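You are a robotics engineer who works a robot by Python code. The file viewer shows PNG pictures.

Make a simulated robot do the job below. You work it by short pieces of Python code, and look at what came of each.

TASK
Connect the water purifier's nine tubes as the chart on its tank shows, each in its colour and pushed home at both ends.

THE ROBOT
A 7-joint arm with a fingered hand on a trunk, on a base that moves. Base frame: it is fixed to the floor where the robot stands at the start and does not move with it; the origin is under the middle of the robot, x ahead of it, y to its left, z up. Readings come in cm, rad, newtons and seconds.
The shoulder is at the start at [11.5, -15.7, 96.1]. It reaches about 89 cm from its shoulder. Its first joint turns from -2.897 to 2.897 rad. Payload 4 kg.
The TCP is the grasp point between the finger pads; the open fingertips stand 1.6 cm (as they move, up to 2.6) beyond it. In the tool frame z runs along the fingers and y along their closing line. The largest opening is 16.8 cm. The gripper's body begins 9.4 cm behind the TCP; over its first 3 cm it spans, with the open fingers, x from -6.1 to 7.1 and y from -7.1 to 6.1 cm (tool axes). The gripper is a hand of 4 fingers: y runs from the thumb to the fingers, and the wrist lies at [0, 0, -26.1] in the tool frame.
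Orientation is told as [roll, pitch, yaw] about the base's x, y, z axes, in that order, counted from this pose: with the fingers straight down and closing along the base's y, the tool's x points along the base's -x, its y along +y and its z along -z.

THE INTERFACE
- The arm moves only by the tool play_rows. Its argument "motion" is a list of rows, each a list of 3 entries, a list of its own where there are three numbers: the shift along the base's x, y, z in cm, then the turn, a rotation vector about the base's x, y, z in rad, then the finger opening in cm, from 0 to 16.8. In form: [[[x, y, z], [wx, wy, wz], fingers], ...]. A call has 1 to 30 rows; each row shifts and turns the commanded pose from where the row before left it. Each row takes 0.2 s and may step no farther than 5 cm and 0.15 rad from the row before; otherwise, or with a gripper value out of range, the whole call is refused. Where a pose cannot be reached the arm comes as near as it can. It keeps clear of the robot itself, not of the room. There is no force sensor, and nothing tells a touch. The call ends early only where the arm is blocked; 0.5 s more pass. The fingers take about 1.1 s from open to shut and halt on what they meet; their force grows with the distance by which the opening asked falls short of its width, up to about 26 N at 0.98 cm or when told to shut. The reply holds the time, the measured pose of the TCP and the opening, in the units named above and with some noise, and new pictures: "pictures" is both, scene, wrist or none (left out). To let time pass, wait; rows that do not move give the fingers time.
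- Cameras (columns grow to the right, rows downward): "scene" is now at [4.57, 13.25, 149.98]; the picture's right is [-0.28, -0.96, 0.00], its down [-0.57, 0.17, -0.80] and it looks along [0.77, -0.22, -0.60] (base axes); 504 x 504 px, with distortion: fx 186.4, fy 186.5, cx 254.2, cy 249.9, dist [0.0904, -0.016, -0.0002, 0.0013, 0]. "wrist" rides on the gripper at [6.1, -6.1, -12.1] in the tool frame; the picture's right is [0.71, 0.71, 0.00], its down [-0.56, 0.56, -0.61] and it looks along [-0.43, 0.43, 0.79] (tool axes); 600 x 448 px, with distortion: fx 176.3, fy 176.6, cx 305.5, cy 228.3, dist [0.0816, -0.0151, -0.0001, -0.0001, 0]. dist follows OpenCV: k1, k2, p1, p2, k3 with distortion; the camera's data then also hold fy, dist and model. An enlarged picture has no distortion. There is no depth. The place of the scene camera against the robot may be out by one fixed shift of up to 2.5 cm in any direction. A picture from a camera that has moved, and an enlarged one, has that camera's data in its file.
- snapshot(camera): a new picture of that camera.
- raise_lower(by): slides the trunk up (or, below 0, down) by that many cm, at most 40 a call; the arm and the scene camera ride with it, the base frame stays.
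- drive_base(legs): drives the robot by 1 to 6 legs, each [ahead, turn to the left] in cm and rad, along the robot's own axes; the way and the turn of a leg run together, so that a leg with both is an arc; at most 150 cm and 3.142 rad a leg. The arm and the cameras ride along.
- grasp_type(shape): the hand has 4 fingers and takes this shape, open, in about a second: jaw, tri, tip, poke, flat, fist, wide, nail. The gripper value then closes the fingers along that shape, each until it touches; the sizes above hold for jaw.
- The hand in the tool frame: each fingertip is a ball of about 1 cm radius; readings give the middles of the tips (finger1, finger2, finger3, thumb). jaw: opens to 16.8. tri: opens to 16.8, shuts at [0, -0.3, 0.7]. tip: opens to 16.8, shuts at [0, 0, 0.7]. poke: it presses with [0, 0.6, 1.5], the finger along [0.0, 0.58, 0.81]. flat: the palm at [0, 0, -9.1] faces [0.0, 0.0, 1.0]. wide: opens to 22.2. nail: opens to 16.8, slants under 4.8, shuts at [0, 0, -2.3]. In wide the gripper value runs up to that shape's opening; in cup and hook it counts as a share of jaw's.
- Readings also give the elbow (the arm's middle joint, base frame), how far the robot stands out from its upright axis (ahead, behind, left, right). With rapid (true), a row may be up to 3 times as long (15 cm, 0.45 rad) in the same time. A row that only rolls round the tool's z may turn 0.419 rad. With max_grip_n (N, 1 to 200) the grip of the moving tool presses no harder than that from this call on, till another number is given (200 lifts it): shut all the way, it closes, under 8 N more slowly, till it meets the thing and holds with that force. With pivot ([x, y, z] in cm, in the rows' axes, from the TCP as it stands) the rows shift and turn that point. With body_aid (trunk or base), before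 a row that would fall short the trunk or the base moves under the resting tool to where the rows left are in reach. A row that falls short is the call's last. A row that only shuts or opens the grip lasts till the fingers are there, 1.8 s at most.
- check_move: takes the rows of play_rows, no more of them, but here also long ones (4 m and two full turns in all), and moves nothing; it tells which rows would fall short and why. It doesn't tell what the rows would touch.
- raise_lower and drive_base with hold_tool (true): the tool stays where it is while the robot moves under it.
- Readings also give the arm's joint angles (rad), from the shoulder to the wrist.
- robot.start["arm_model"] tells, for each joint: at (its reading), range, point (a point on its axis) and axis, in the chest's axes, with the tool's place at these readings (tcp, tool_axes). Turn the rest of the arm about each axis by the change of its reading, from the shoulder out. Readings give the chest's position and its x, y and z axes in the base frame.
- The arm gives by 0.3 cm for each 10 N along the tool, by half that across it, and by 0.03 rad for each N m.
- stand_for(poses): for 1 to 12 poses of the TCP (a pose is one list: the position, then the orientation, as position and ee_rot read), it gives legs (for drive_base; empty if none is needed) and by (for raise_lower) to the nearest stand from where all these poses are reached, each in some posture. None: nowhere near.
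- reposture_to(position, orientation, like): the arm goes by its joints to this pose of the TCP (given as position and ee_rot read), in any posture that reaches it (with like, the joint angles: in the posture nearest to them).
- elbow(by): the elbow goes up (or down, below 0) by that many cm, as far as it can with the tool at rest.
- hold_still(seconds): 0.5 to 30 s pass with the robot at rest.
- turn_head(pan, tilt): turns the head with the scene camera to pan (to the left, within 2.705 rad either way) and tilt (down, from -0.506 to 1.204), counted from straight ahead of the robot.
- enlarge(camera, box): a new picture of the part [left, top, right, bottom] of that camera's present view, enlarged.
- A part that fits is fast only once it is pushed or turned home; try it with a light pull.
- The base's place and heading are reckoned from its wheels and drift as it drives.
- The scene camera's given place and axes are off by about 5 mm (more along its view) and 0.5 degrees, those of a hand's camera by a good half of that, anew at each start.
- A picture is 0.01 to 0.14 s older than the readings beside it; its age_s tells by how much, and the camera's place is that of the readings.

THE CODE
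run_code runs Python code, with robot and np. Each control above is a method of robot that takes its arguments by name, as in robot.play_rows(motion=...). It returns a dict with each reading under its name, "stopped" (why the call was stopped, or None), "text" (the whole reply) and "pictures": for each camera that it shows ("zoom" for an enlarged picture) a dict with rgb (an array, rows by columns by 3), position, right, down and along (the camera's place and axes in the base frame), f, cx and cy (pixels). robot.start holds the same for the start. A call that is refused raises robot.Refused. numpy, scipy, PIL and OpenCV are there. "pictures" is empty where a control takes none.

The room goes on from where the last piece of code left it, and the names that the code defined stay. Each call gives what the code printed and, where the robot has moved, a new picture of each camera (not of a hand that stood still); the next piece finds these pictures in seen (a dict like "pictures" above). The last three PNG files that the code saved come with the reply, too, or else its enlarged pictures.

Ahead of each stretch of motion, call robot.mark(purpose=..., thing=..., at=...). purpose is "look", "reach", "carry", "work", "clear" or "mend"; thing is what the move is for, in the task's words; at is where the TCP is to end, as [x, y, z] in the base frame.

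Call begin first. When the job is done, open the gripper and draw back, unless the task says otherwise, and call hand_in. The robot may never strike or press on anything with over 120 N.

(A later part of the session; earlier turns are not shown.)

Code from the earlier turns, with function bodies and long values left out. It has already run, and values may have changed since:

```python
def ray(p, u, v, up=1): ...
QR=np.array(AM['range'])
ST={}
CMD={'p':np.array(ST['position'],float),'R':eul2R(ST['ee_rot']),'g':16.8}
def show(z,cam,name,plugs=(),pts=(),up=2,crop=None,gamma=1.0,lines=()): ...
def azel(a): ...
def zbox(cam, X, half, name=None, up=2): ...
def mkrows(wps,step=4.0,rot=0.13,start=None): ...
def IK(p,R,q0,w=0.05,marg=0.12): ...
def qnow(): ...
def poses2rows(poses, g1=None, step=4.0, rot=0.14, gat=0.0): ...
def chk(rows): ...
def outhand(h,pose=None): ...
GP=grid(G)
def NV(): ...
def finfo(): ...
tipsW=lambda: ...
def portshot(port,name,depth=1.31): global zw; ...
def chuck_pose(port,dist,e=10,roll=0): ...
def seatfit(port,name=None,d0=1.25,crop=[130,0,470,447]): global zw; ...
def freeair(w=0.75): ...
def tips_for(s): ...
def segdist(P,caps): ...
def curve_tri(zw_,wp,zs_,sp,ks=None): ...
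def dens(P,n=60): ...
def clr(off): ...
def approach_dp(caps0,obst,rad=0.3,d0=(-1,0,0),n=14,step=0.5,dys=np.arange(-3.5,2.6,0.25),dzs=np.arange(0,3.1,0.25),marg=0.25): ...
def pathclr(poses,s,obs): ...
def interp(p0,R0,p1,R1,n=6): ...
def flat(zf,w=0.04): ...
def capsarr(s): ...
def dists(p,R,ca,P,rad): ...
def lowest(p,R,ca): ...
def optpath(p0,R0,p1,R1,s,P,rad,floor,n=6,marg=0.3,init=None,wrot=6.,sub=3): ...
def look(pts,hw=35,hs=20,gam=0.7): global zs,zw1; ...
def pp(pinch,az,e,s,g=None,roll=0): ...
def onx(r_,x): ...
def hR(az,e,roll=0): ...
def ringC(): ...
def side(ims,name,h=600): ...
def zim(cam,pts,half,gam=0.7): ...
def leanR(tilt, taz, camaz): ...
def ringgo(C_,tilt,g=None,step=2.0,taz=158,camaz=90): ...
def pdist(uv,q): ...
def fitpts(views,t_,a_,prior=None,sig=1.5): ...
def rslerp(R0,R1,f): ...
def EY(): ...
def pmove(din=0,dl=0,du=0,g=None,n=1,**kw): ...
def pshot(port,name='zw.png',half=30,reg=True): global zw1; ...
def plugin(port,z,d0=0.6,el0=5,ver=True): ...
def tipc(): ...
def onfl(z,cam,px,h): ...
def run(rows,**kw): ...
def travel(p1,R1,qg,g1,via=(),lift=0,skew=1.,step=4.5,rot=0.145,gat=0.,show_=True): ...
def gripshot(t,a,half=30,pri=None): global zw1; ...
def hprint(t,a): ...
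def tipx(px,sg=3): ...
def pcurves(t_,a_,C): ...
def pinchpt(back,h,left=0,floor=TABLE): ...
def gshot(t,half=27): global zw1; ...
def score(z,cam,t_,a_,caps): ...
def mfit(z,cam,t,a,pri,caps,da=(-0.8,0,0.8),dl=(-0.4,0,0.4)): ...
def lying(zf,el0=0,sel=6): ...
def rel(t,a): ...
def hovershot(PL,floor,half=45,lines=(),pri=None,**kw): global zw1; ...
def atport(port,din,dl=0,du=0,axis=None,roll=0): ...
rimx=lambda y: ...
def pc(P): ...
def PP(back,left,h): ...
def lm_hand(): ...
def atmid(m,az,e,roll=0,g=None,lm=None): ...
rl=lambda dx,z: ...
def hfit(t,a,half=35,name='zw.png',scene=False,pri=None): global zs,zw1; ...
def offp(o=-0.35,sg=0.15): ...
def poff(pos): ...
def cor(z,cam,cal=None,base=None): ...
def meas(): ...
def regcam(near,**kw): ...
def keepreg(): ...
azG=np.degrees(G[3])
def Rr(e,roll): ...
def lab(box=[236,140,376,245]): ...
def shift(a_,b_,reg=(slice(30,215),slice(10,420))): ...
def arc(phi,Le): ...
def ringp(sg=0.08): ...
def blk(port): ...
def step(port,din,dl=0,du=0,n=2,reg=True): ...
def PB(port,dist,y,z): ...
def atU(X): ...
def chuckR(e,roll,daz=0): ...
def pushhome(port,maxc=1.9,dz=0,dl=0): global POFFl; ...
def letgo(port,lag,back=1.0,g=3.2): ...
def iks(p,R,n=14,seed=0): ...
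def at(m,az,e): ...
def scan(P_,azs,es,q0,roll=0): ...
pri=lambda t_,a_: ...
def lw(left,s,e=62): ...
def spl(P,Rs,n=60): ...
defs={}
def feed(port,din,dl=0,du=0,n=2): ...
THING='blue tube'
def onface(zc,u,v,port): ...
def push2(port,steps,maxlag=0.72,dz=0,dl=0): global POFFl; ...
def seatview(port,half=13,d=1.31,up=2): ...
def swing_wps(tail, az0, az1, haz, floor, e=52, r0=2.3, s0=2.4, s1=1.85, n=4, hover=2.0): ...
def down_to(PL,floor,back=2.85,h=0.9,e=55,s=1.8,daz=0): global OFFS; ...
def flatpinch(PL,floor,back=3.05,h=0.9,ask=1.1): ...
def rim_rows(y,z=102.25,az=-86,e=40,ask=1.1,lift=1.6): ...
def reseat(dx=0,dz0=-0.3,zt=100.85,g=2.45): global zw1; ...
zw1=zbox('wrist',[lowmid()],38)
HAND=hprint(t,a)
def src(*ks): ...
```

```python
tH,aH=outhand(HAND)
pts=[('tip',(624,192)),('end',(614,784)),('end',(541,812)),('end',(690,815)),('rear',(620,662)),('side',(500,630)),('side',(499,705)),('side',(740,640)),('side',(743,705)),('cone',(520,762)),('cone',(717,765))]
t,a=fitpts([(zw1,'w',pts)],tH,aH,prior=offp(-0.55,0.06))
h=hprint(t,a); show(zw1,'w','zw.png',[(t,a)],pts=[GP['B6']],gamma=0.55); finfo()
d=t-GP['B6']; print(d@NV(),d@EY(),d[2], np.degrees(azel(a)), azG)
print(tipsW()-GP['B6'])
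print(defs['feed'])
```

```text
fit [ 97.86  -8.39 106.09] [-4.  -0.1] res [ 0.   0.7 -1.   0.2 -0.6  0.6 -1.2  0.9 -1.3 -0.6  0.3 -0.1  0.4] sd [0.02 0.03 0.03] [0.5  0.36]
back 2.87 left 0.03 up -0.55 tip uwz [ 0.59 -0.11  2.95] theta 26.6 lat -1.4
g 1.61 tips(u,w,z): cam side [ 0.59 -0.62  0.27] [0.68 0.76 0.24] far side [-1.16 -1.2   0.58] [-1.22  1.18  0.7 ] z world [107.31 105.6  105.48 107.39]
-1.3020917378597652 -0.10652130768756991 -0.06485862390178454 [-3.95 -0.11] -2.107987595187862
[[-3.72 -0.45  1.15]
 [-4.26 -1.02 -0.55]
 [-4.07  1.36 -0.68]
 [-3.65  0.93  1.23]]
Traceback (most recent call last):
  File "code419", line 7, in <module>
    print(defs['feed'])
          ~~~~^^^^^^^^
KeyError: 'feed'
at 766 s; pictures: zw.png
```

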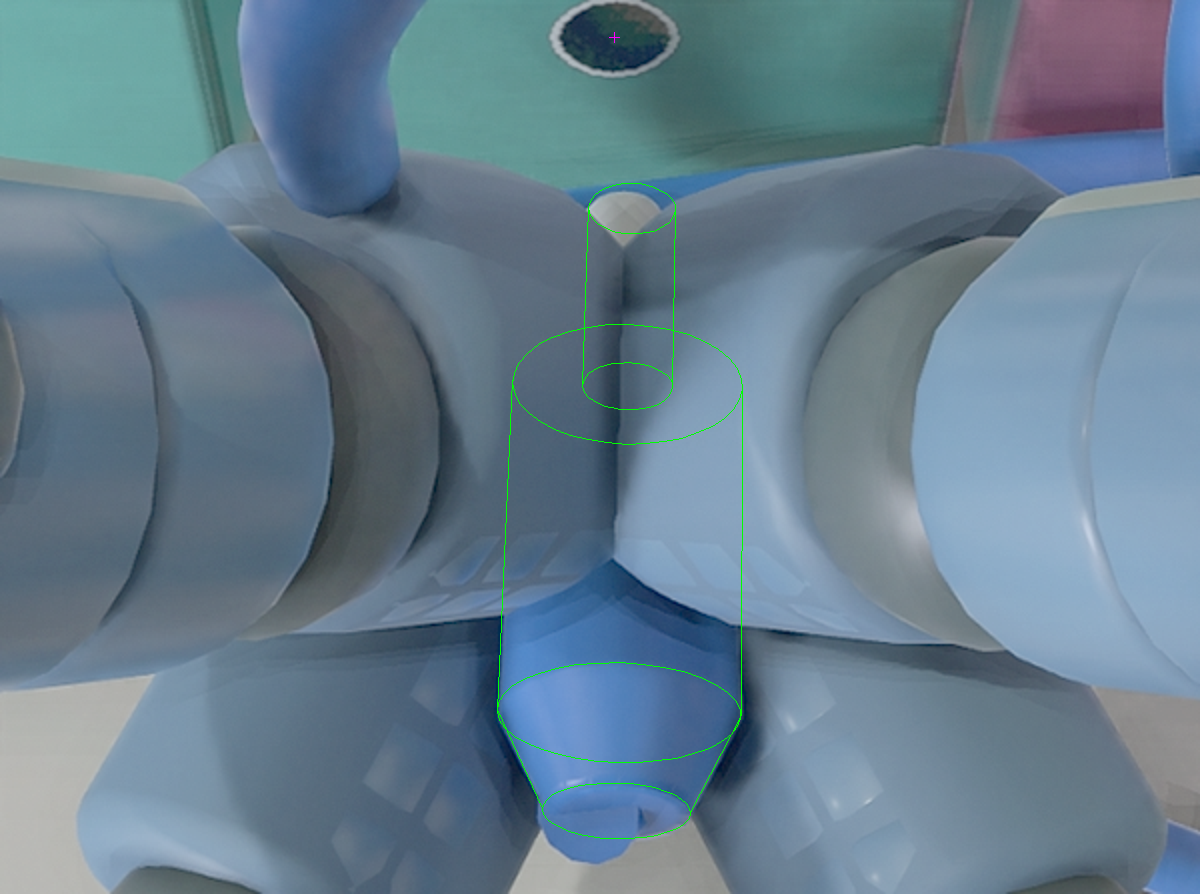

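```python
HAND=h; OFFS=meas()[0]-CMD['p']; print(OFFS)
w=atport('B6',-0.3,0,0.04)
robot.mark(purpose='carry',thing=THING,at=w[0].tolist())
run(mkrows([w],step=0.6))
pshot('B6')
```

```text
[0.05 0.14 0.5 ]
t 766.9 stop None cmd [ 95.92  -8.31 106.5 ] read-cmd [0.03 0.16 0.43] g 1.62 q [ 1.13 -1.31  0.67  1.37  0.15  0.    2.44]
   err [0.07 0.14 0.49] [-0.    0.    0.01]
reg ['B3', 'B2', 'B1'] [ 0.02 -0.01 -0.02] sd [0.04 0.06 0.05] rms 0.12
tip-port [-0.26  0.01  0.01]
at 767 s; pictures: scene, wrist, zw.png
```

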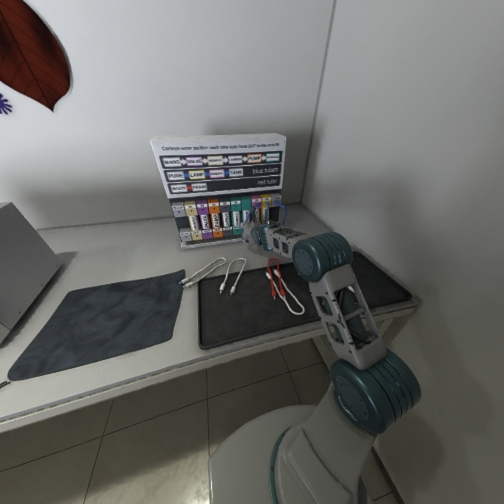

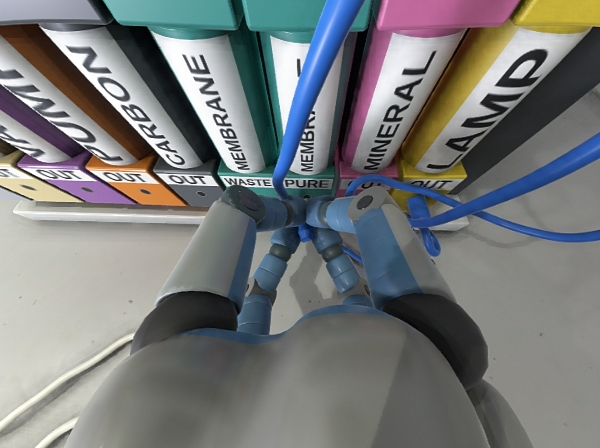

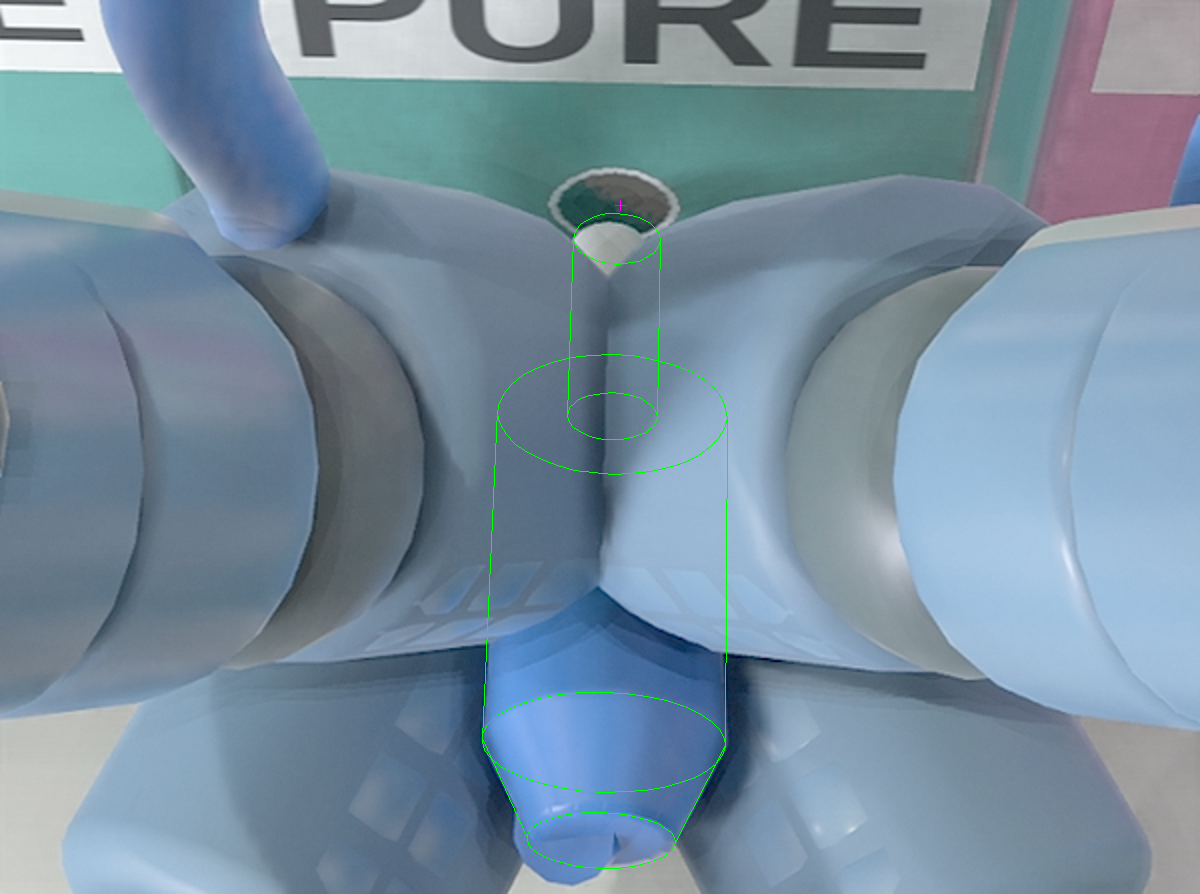

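```python
p0=meas()[0]; c0=CMD['p'].copy()
robot.mark(purpose='work',thing=THING,at=(CMD['p']+NV()*0.9).tolist())
print(feed('B6',0.55,-0.02,0))
pshot('B6',reg=False)
```

```text
tip [ 0.25 -0.    0.09] lag [0.05 0.14 0.55] g 1.53
   cmd 0.55 adv 0.51
[ 0.25 -0.    0.09]
tip-port [ 0.25 -0.    0.09]
at 768 s; pictures: scene, wrist, zw.png
```

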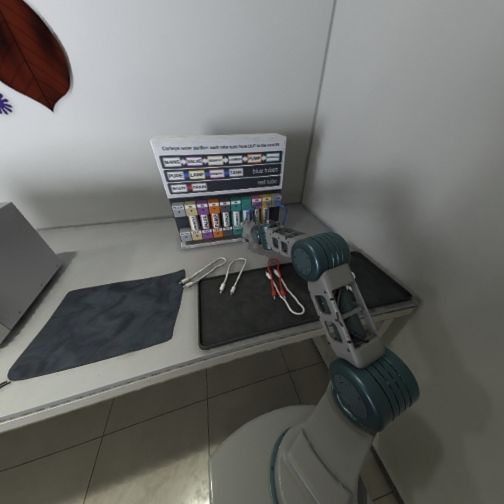

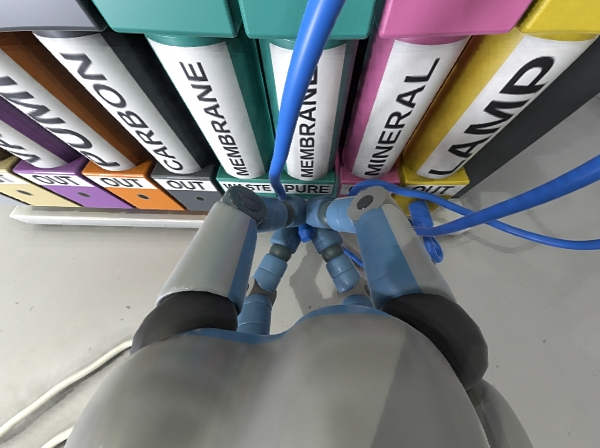

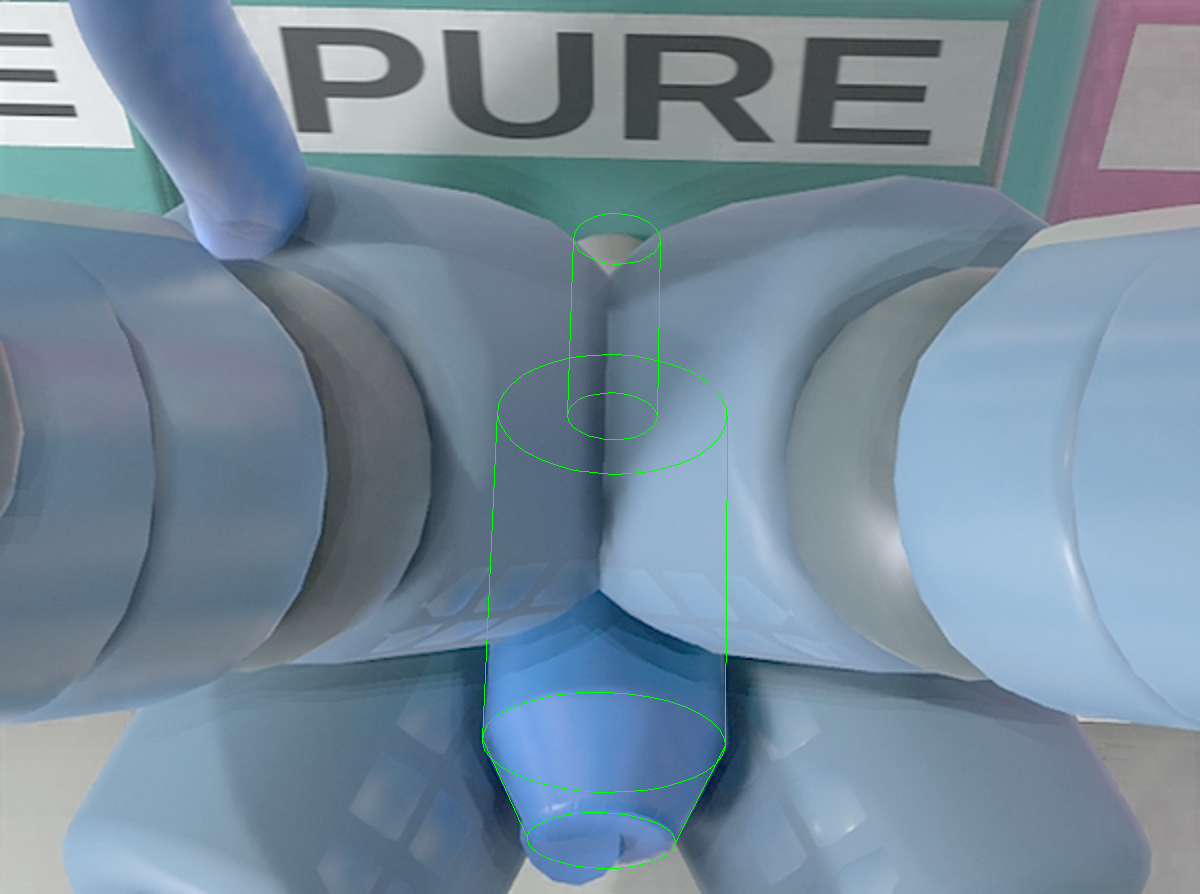

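```python
print(feed('B6',0.5,0,-0.03))
pshot('B6',reg=False)
```

```text
tip [ 0.55 -0.03  0.08] lag [-0.15  0.11  0.58] g 1.45
   cmd 1.05 adv 0.81
[ 0.55 -0.03  0.08]
tip-port [ 0.55 -0.03  0.08]
at 768 s; pictures: scene, wrist, zw.png
```

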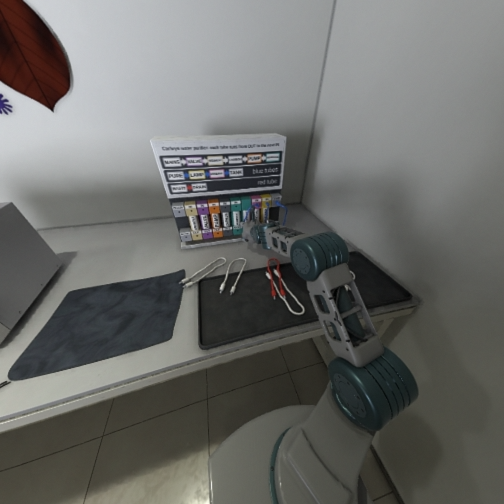

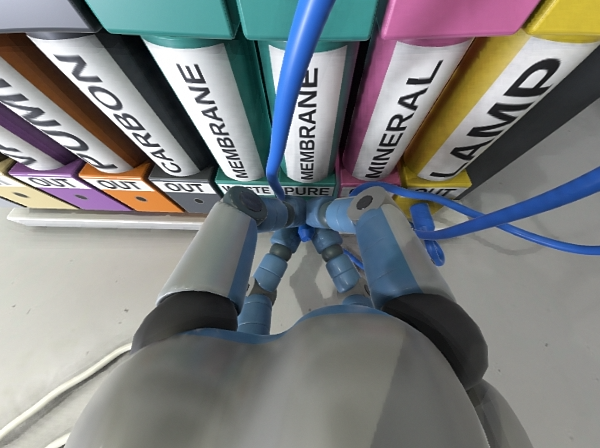

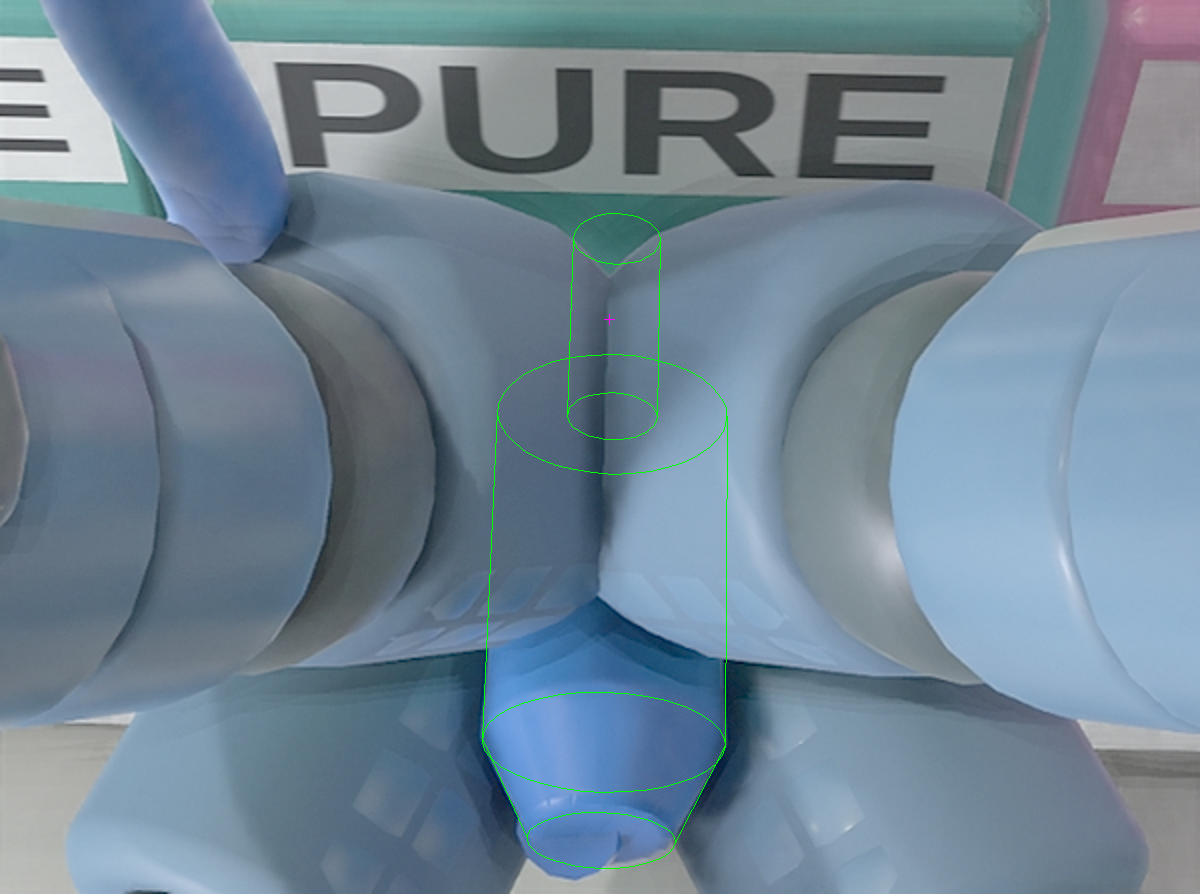

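```python
for e in (8,10,12,15,18):
    p_,R_=chuck_pose('B6',2.55,e); q,er=IK(p_,R_,qnow()); print(e,p_,lowest(p_,R_,capsarr(2.0)),q.round(2),er)
import dis
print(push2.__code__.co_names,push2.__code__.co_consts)
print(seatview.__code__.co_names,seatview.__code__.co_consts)
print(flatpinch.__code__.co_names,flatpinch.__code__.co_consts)
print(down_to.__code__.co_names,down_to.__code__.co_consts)
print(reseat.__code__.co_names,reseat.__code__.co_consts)
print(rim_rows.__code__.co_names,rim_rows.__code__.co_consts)
src('capsarr','lowest','tips_for','handcaps','caps_now','poff','hp')
```

```text
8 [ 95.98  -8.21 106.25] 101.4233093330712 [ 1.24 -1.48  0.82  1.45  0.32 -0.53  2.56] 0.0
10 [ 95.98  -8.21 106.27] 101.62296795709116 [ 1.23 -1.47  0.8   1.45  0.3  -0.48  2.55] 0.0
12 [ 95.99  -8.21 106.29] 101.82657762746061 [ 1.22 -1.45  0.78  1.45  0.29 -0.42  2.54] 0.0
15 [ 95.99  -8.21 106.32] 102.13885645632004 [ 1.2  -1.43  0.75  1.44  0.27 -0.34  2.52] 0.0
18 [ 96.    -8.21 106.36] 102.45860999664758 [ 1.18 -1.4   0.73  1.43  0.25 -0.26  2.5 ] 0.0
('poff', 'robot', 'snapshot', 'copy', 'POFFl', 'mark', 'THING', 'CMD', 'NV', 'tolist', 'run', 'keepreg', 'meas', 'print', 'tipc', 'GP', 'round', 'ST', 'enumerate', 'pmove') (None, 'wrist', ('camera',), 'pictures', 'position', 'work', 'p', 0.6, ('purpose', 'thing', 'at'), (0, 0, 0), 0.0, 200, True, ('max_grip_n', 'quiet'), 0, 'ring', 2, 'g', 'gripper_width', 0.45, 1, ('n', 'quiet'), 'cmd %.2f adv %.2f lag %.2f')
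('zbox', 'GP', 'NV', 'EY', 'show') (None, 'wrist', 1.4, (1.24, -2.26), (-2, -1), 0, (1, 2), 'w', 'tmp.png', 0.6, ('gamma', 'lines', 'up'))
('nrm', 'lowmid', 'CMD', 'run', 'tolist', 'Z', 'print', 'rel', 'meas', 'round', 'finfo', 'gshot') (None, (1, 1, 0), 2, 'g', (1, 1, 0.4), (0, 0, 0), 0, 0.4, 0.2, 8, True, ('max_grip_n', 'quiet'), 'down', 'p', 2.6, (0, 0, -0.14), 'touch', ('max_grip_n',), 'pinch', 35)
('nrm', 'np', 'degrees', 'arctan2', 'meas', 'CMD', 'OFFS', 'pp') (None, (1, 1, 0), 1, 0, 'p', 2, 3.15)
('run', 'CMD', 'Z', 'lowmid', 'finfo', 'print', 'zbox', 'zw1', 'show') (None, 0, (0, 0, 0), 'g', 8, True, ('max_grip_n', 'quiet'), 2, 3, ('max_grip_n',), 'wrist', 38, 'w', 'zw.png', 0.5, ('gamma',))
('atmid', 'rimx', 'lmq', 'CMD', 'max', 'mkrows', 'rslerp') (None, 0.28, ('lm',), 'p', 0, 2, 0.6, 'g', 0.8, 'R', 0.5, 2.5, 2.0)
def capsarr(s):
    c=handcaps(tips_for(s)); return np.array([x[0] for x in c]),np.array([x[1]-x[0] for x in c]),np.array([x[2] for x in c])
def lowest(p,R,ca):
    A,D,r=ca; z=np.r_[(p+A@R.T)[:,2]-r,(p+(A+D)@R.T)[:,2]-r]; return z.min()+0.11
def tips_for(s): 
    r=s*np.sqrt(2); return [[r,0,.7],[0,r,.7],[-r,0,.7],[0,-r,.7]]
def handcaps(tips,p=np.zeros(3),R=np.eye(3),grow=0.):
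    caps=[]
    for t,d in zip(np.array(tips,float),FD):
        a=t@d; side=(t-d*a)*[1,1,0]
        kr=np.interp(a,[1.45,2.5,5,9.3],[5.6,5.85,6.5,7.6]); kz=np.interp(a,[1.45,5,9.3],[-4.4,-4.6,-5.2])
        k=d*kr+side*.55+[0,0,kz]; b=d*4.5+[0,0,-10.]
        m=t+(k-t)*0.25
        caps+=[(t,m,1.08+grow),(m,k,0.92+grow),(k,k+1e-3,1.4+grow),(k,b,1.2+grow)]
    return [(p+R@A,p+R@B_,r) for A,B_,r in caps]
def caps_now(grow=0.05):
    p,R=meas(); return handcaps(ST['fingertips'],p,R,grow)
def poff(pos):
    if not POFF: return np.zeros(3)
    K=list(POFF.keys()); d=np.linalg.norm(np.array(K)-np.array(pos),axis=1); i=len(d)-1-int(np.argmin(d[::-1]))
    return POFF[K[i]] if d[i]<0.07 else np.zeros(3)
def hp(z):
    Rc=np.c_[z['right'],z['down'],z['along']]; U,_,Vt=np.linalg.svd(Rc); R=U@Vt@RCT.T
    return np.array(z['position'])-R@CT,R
at 768 s; pictures: none, as the robot has not moved
```

```python
p_,R_=chuck_pose('B6',2.55,12)
robot.mark(purpose='reach',thing=THING,at=(p_-OFFS).tolist())
pmove(-0.2,0,0,quiet=True)
run([[[0,0,0],[0,0,0],2.2]],quiet=True)
run(mkrows([(p_-OFFS,R_,2.6)],rot=0.1))
regcam('B6'); print('ring',tipc()-GP['B6'])
zw1=zbox('wrist',[GP['B6']-NV()*3.5,GP['B6']],28)
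t,a=plugin('B6',zw1,0.6,0); show(zw1,'w','zw.png',[(t,a)],pts=[GP['B6']],gamma=0.55)
```

```text
t 770.8 stop None cmd [ 95.94  -8.35 105.79] read-cmd [0.03 0.15 0.51] g 2.48 q [ 1.21 -1.43  0.77  1.47  0.27 -0.43  2.53]
   err [0.13 0.11 0.47] [0.   0.   0.01]
reg ['B3', 'B2', 'B1'] [0.07 0.05 0.09] sd [0.06 0.08 0.05] rms 0.45
ring [-2.33  0.13  0.04]
B6 depth -0.23 az-rel,el [-0.6 -1.9] score 20.9
at 771 s; pictures: scene, wrist, zw.png
```

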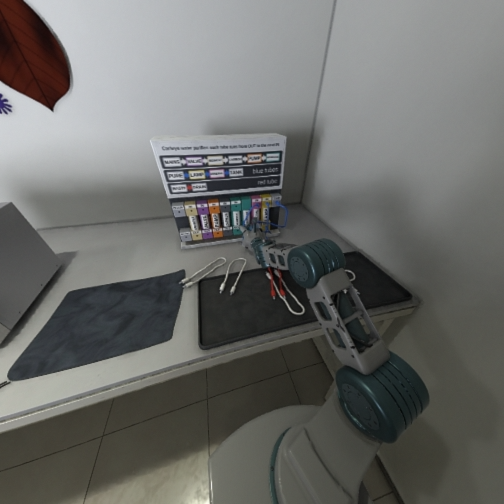

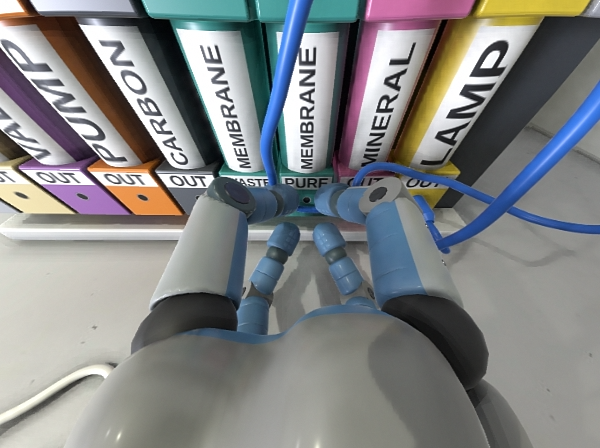

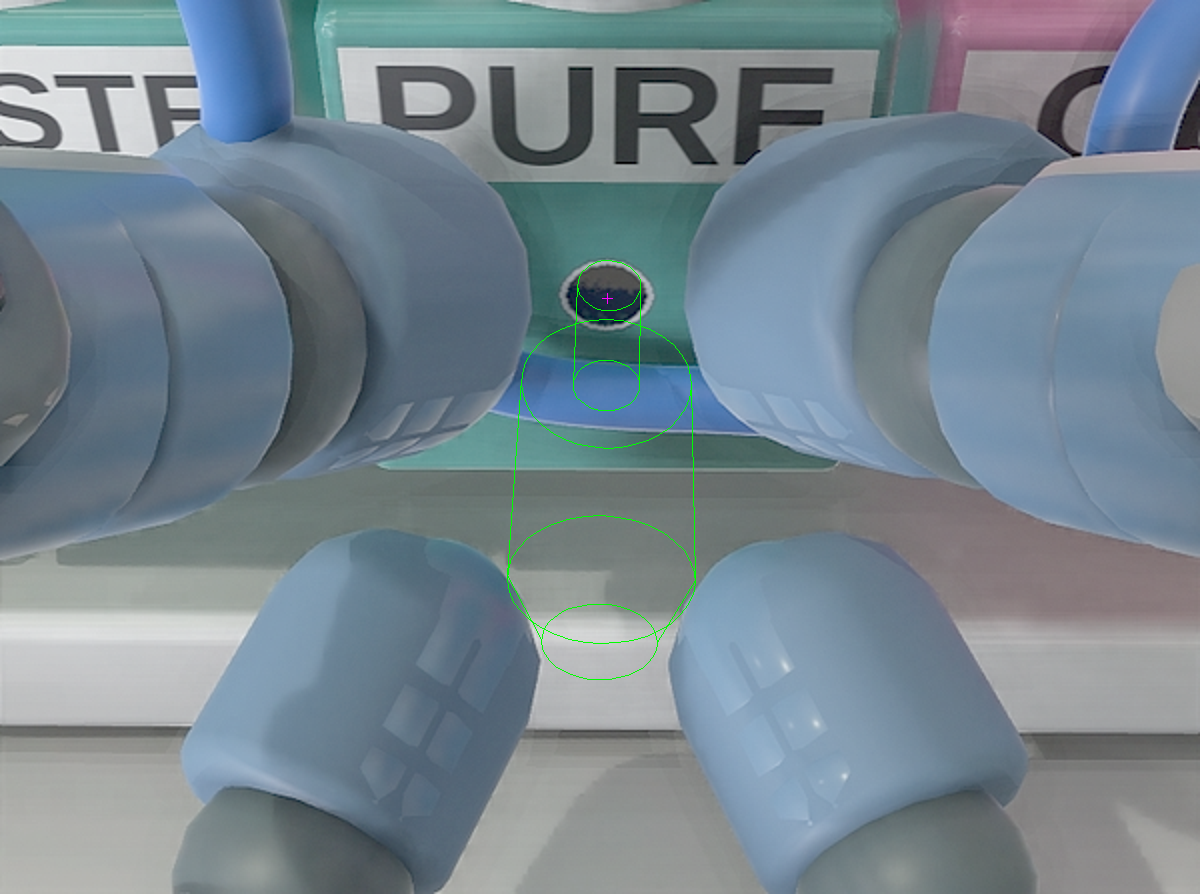

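```python
zs=zbox('scene',[[99,0,99],[80,-35,99],[99,-25,121]],10); show(zs,'s','zs.png',gamma=0.7)
z=robot.enlarge(camera='wrist',box=[300,100,600,324])['pictures']['zoom']; show(z,'w','zw.png',gamma=0.7)
```

```text
at 771 s; pictures: zs.png, zw.png
```

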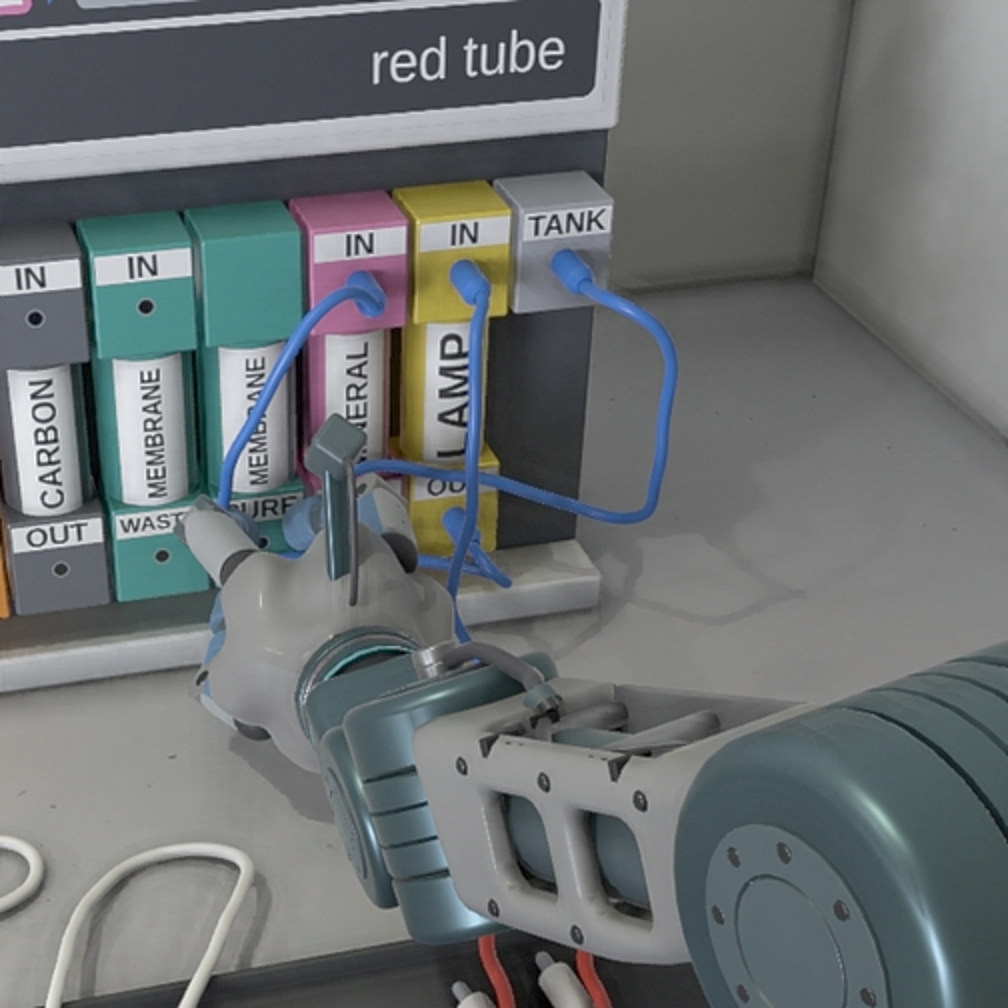

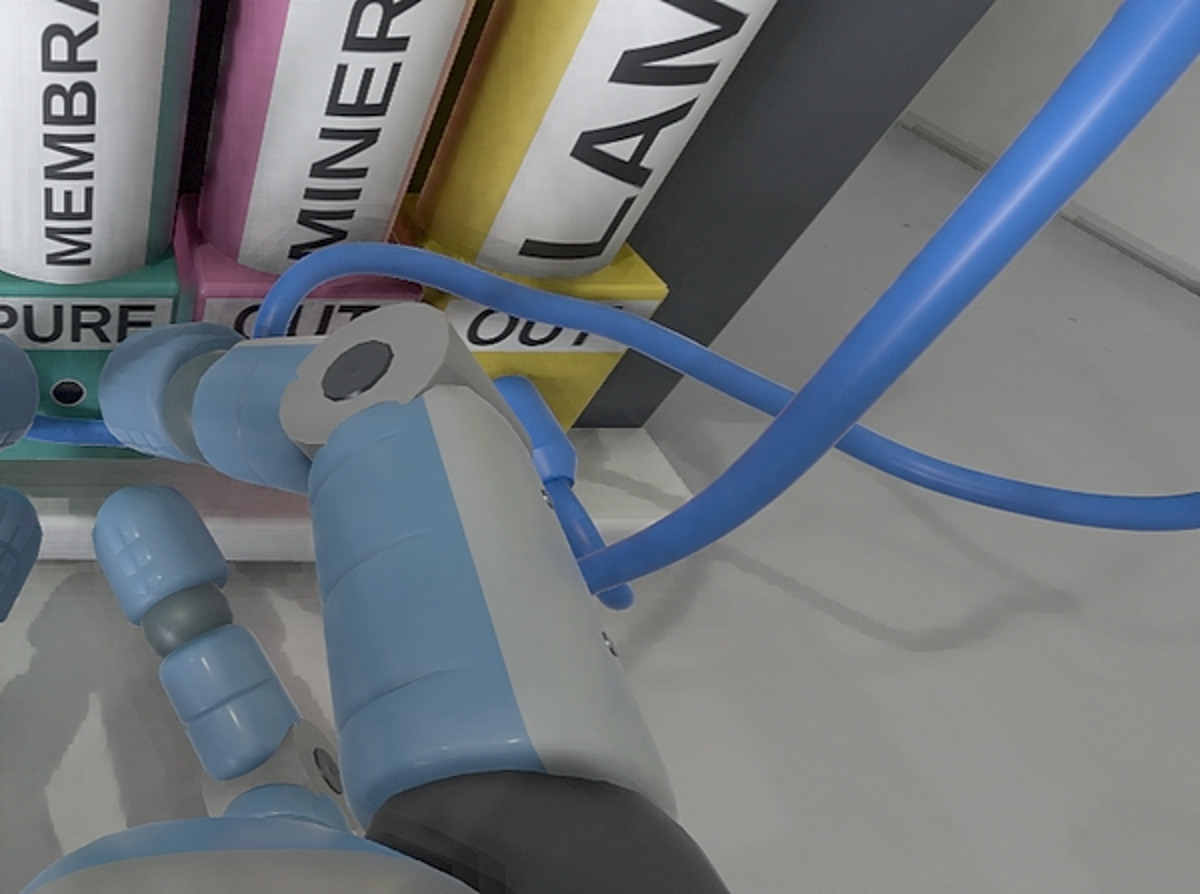

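```python
robot.mark(purpose='mend',thing=THING,at=[84,-6,111])
wp=[CMD['p'].copy(),CMD['p']+[-3.5,0.3,0.3],np.array([88,-6.5,108]),np.array([84,-6,111.])]
rows=poses2rows(spl(wp,[CMD['R'],CMD['R'],hR(-8,28),hR(-15,42)]),3.15,step=3.0,gat=0.4)
r=chk(rows)
if 'every row' in r['text']: run(rows)
zs=zbox('scene',[[99,0,99],[80,-35,99],[99,-25,121]],10); show(zs,'s','zs.png',gamma=0.7)
```

```text
6 rows: every row is in reach
t 772.5 stop None cmd [ 84.  -6. 111.] read-cmd [-0.04  0.11  0.39] g 3.09 q [ 1.06 -1.52  0.34  1.53  0.58  0.49  2.57]
   err [-0.06 -0.02  0.37] [-0.   -0.    0.01]
at 772 s; pictures: scene, wrist, zs.png
```

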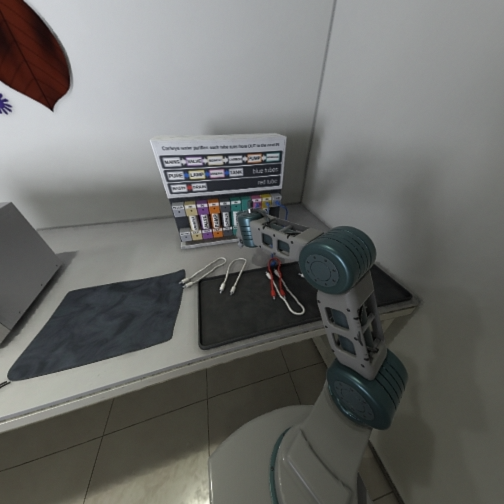

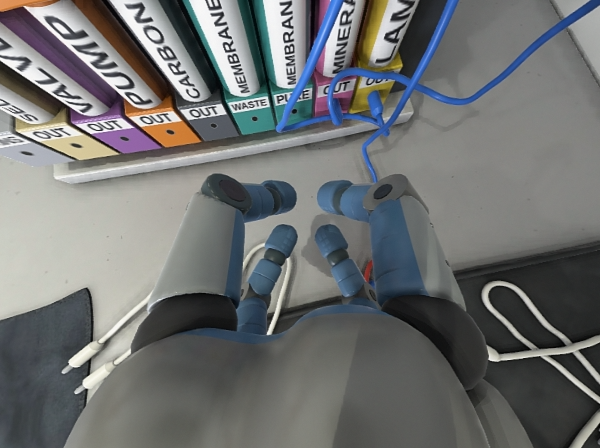

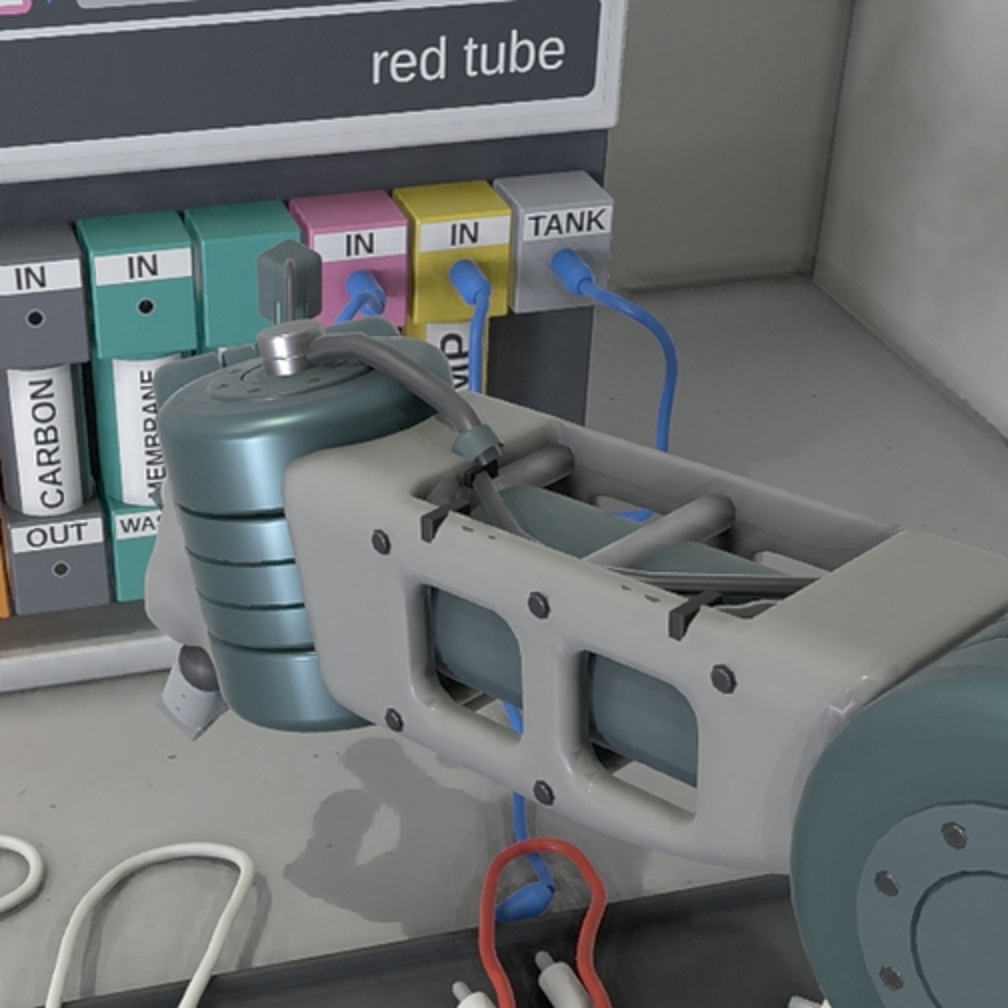

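```python
zs=zbox('scene',[[77,-12,99.8]],20); show(zs,'s','zs.png',gamma=0.7)
print(onfl(zs,'s',[(500,500)],99.8))
print([rimx(y) for y in (0,-10,-20,-35)])
```

```text
[[ 77.34 -12.02  99.8 ]]
[74.83, 74.54299999999999, 74.256, 73.8255]
at 772 s; pictures: zs.png
```

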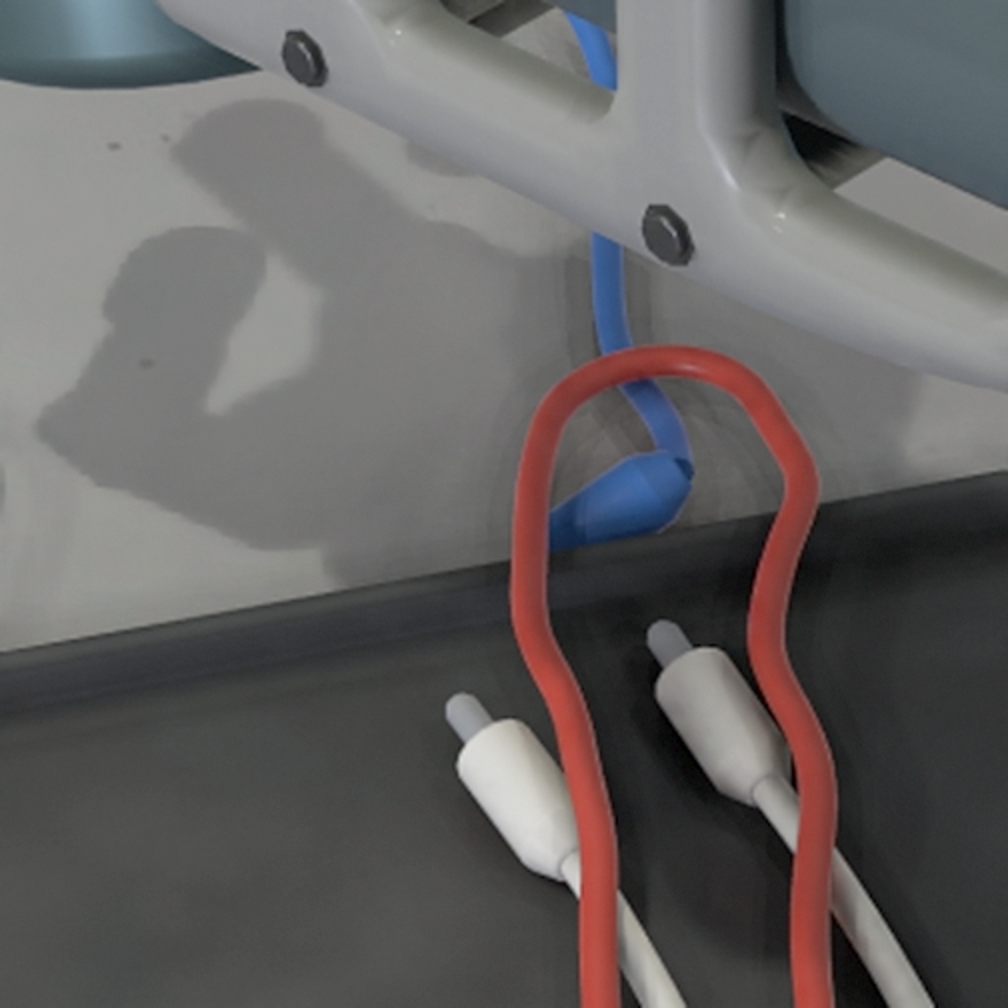

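```python
print(onfl(zs,'s',[(590,40),(605,250),(612,330),(655,405),(680,455)],99.45))
print(onfl(zs,'s',[(685,470),(560,535)],99.82))
print('red',onfl(zs,'s',[(670,362),(540,450),(800,480),(530,580),(770,600)],101.0))
zw1=robot.enlarge(camera='wrist',box=[270,40,470,190])['pictures']['zoom']; show(zw1,'w','zw.png',gamma=0.7)
```

```text
[[ 90.64 -18.78  99.45]
 [ 84.02 -16.59  99.45]
 [ 81.69 -15.84  99.45]
 [ 79.4  -15.81  99.45]
 [ 77.95 -15.73  99.45]]
[[ 77.13 -15.48  99.82]
 [ 76.12 -12.71  99.82]]
red [[ 78.74 -15.74 101.  ]
 [ 77.11 -12.64 101.  ]
 [ 75.04 -16.72 101.  ]
 [ 73.94 -11.29 101.  ]
 [ 72.29 -15.02 101.  ]]
at 772 s; pictures: zw.png
```

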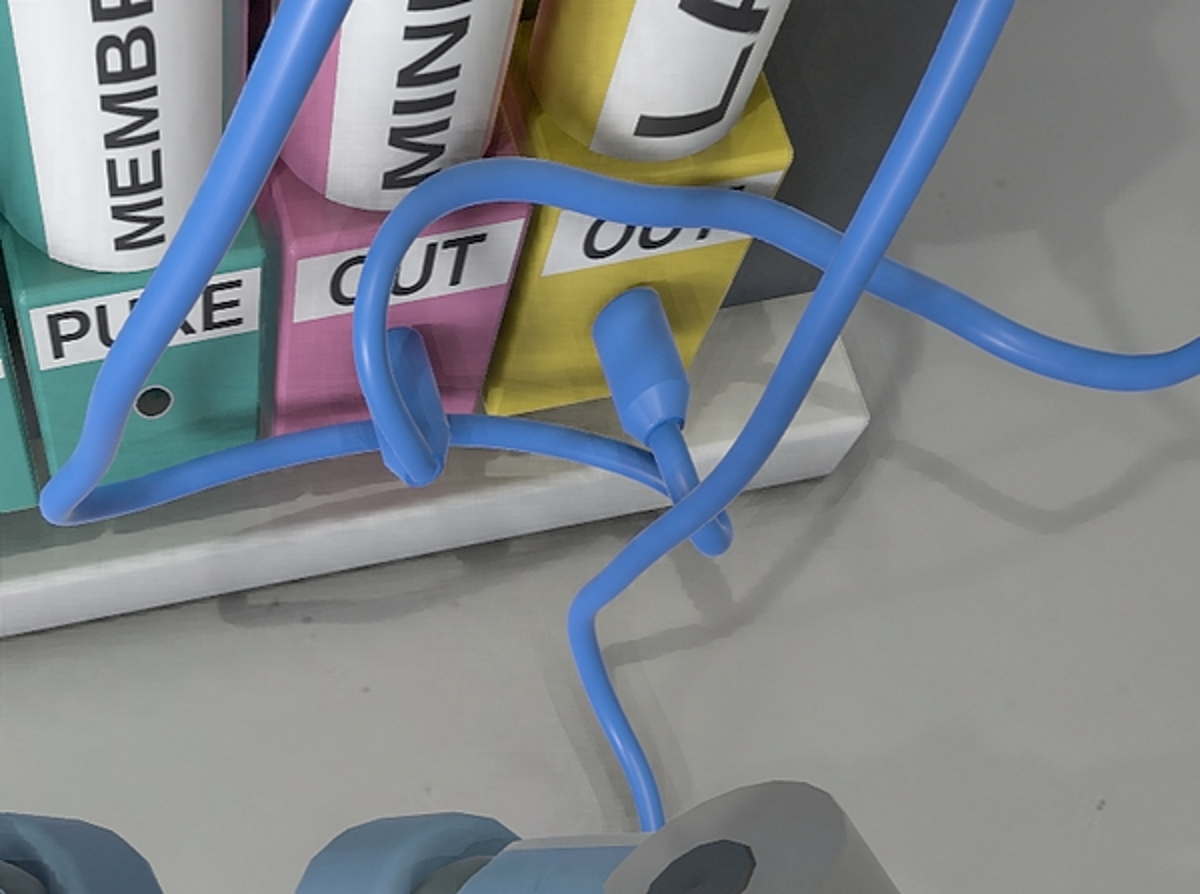

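```python
WP=[(975,10),(890,190),(830,300),(770,410),(735,470),(680,520),(625,560),(585,605),(585,650),(610,715),(645,790)]
print(onfl(zw1,'w',WP[6:],99.43))
zwA=zw1
zc=cor(zw1,'w'); print(zc['position'])
for x in (91,92,93):
    print(x,[onx(ray(zc,*p,2),x).round(1).tolist() for p in WP[:8]])
print(ST.get('chest'),ST.get('elbow'))
print(QR)
print([k for k in ST])
```

```text
[[ 97.44 -20.52  99.43]
 [ 96.43 -19.08  99.43]
 [ 95.19 -18.68  99.43]
 [ 93.26 -18.74  99.43]
 [ 91.05 -18.97  99.43]]
[ 80.93  -5.2  125.8 ]
91 [[91.0, -15.2, 117.3], [91.0, -15.4, 115.5], [91.0, -15.5, 114.2], [91.0, -15.6, 112.5], [91.0, -15.6, 111.3], [91.0, -15.2, 110.4], [91.0, -14.5, 109.7], [91.0, -14.2, 108.7]]
92 [[92.0, -16.2, 116.5], [92.0, -16.5, 114.5], [92.0, -16.5, 113.0], [92.0, -16.7, 111.1], [92.0, -16.7, 109.9], [92.0, -16.2, 108.9], [92.0, -15.5, 108.1], [92.0, -15.1, 107.0]]
93 [[93.0, -17.2, 115.6], [93.0, -17.5, 113.5], [93.0, -17.6, 111.9], [93.0, -17.7, 109.8], [93.0, -17.7, 108.5], [93.0, -17.2, 107.4], [93.0, -16.4, 106.5], [93.0, -16.0, 105.3]]
None [38.89, -9.43, 133.63]
[[-2.86  2.86]
 [-2.36  2.36]
 [-1.47  2.06]
 [ 0.03  2.57]
 [-1.47  1.47]
 [-2.01  2.01]
 [-3.    3.  ]]
['position', 'ee_rot', 'gripper_width', 'fingertips', 'joint angles', 'robot x, y, heading', 'chest position', 'chest axes', 'elbow', 'shape', 'trunk travel left (down, up)', 't']
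at 772 s; pictures: none, as the robot has not moved
```

```python
robot.mark(purpose='mend',thing=THING,at=[86,-17,113.5])
rows=mkrows([(np.array([86.5,-17.3,113.3]),hR(-2,38),4.0)],step=3.5)
r=chk(rows)
if 'every row' in r['text']: run(rows)
regcam('T7')
zwB=robot.enlarge(camera='wrist',box=[170,30,440,232])['pictures']['zoom']; show(zwB,'w','zw.png',gamma=0.7)
```

```text
4 rows: every row is in reach
t 773.7 stop None cmd [ 86.5 -17.3 113.3] read-cmd [0.04 0.08 0.59] g 3.89 q [ 1.31 -1.3   0.38  1.42  0.01  0.44  2.37]
   err [0.09 0.13 0.52] [0.01 0.   0.01]
reg ['B6', 'B5', 'B4', 'B3', 'B2'] [ 0.    0.02 -0.  ] sd [0.04 0.04 0.05] rms 0.18
at 774 s; pictures: scene, wrist, zw.png
```

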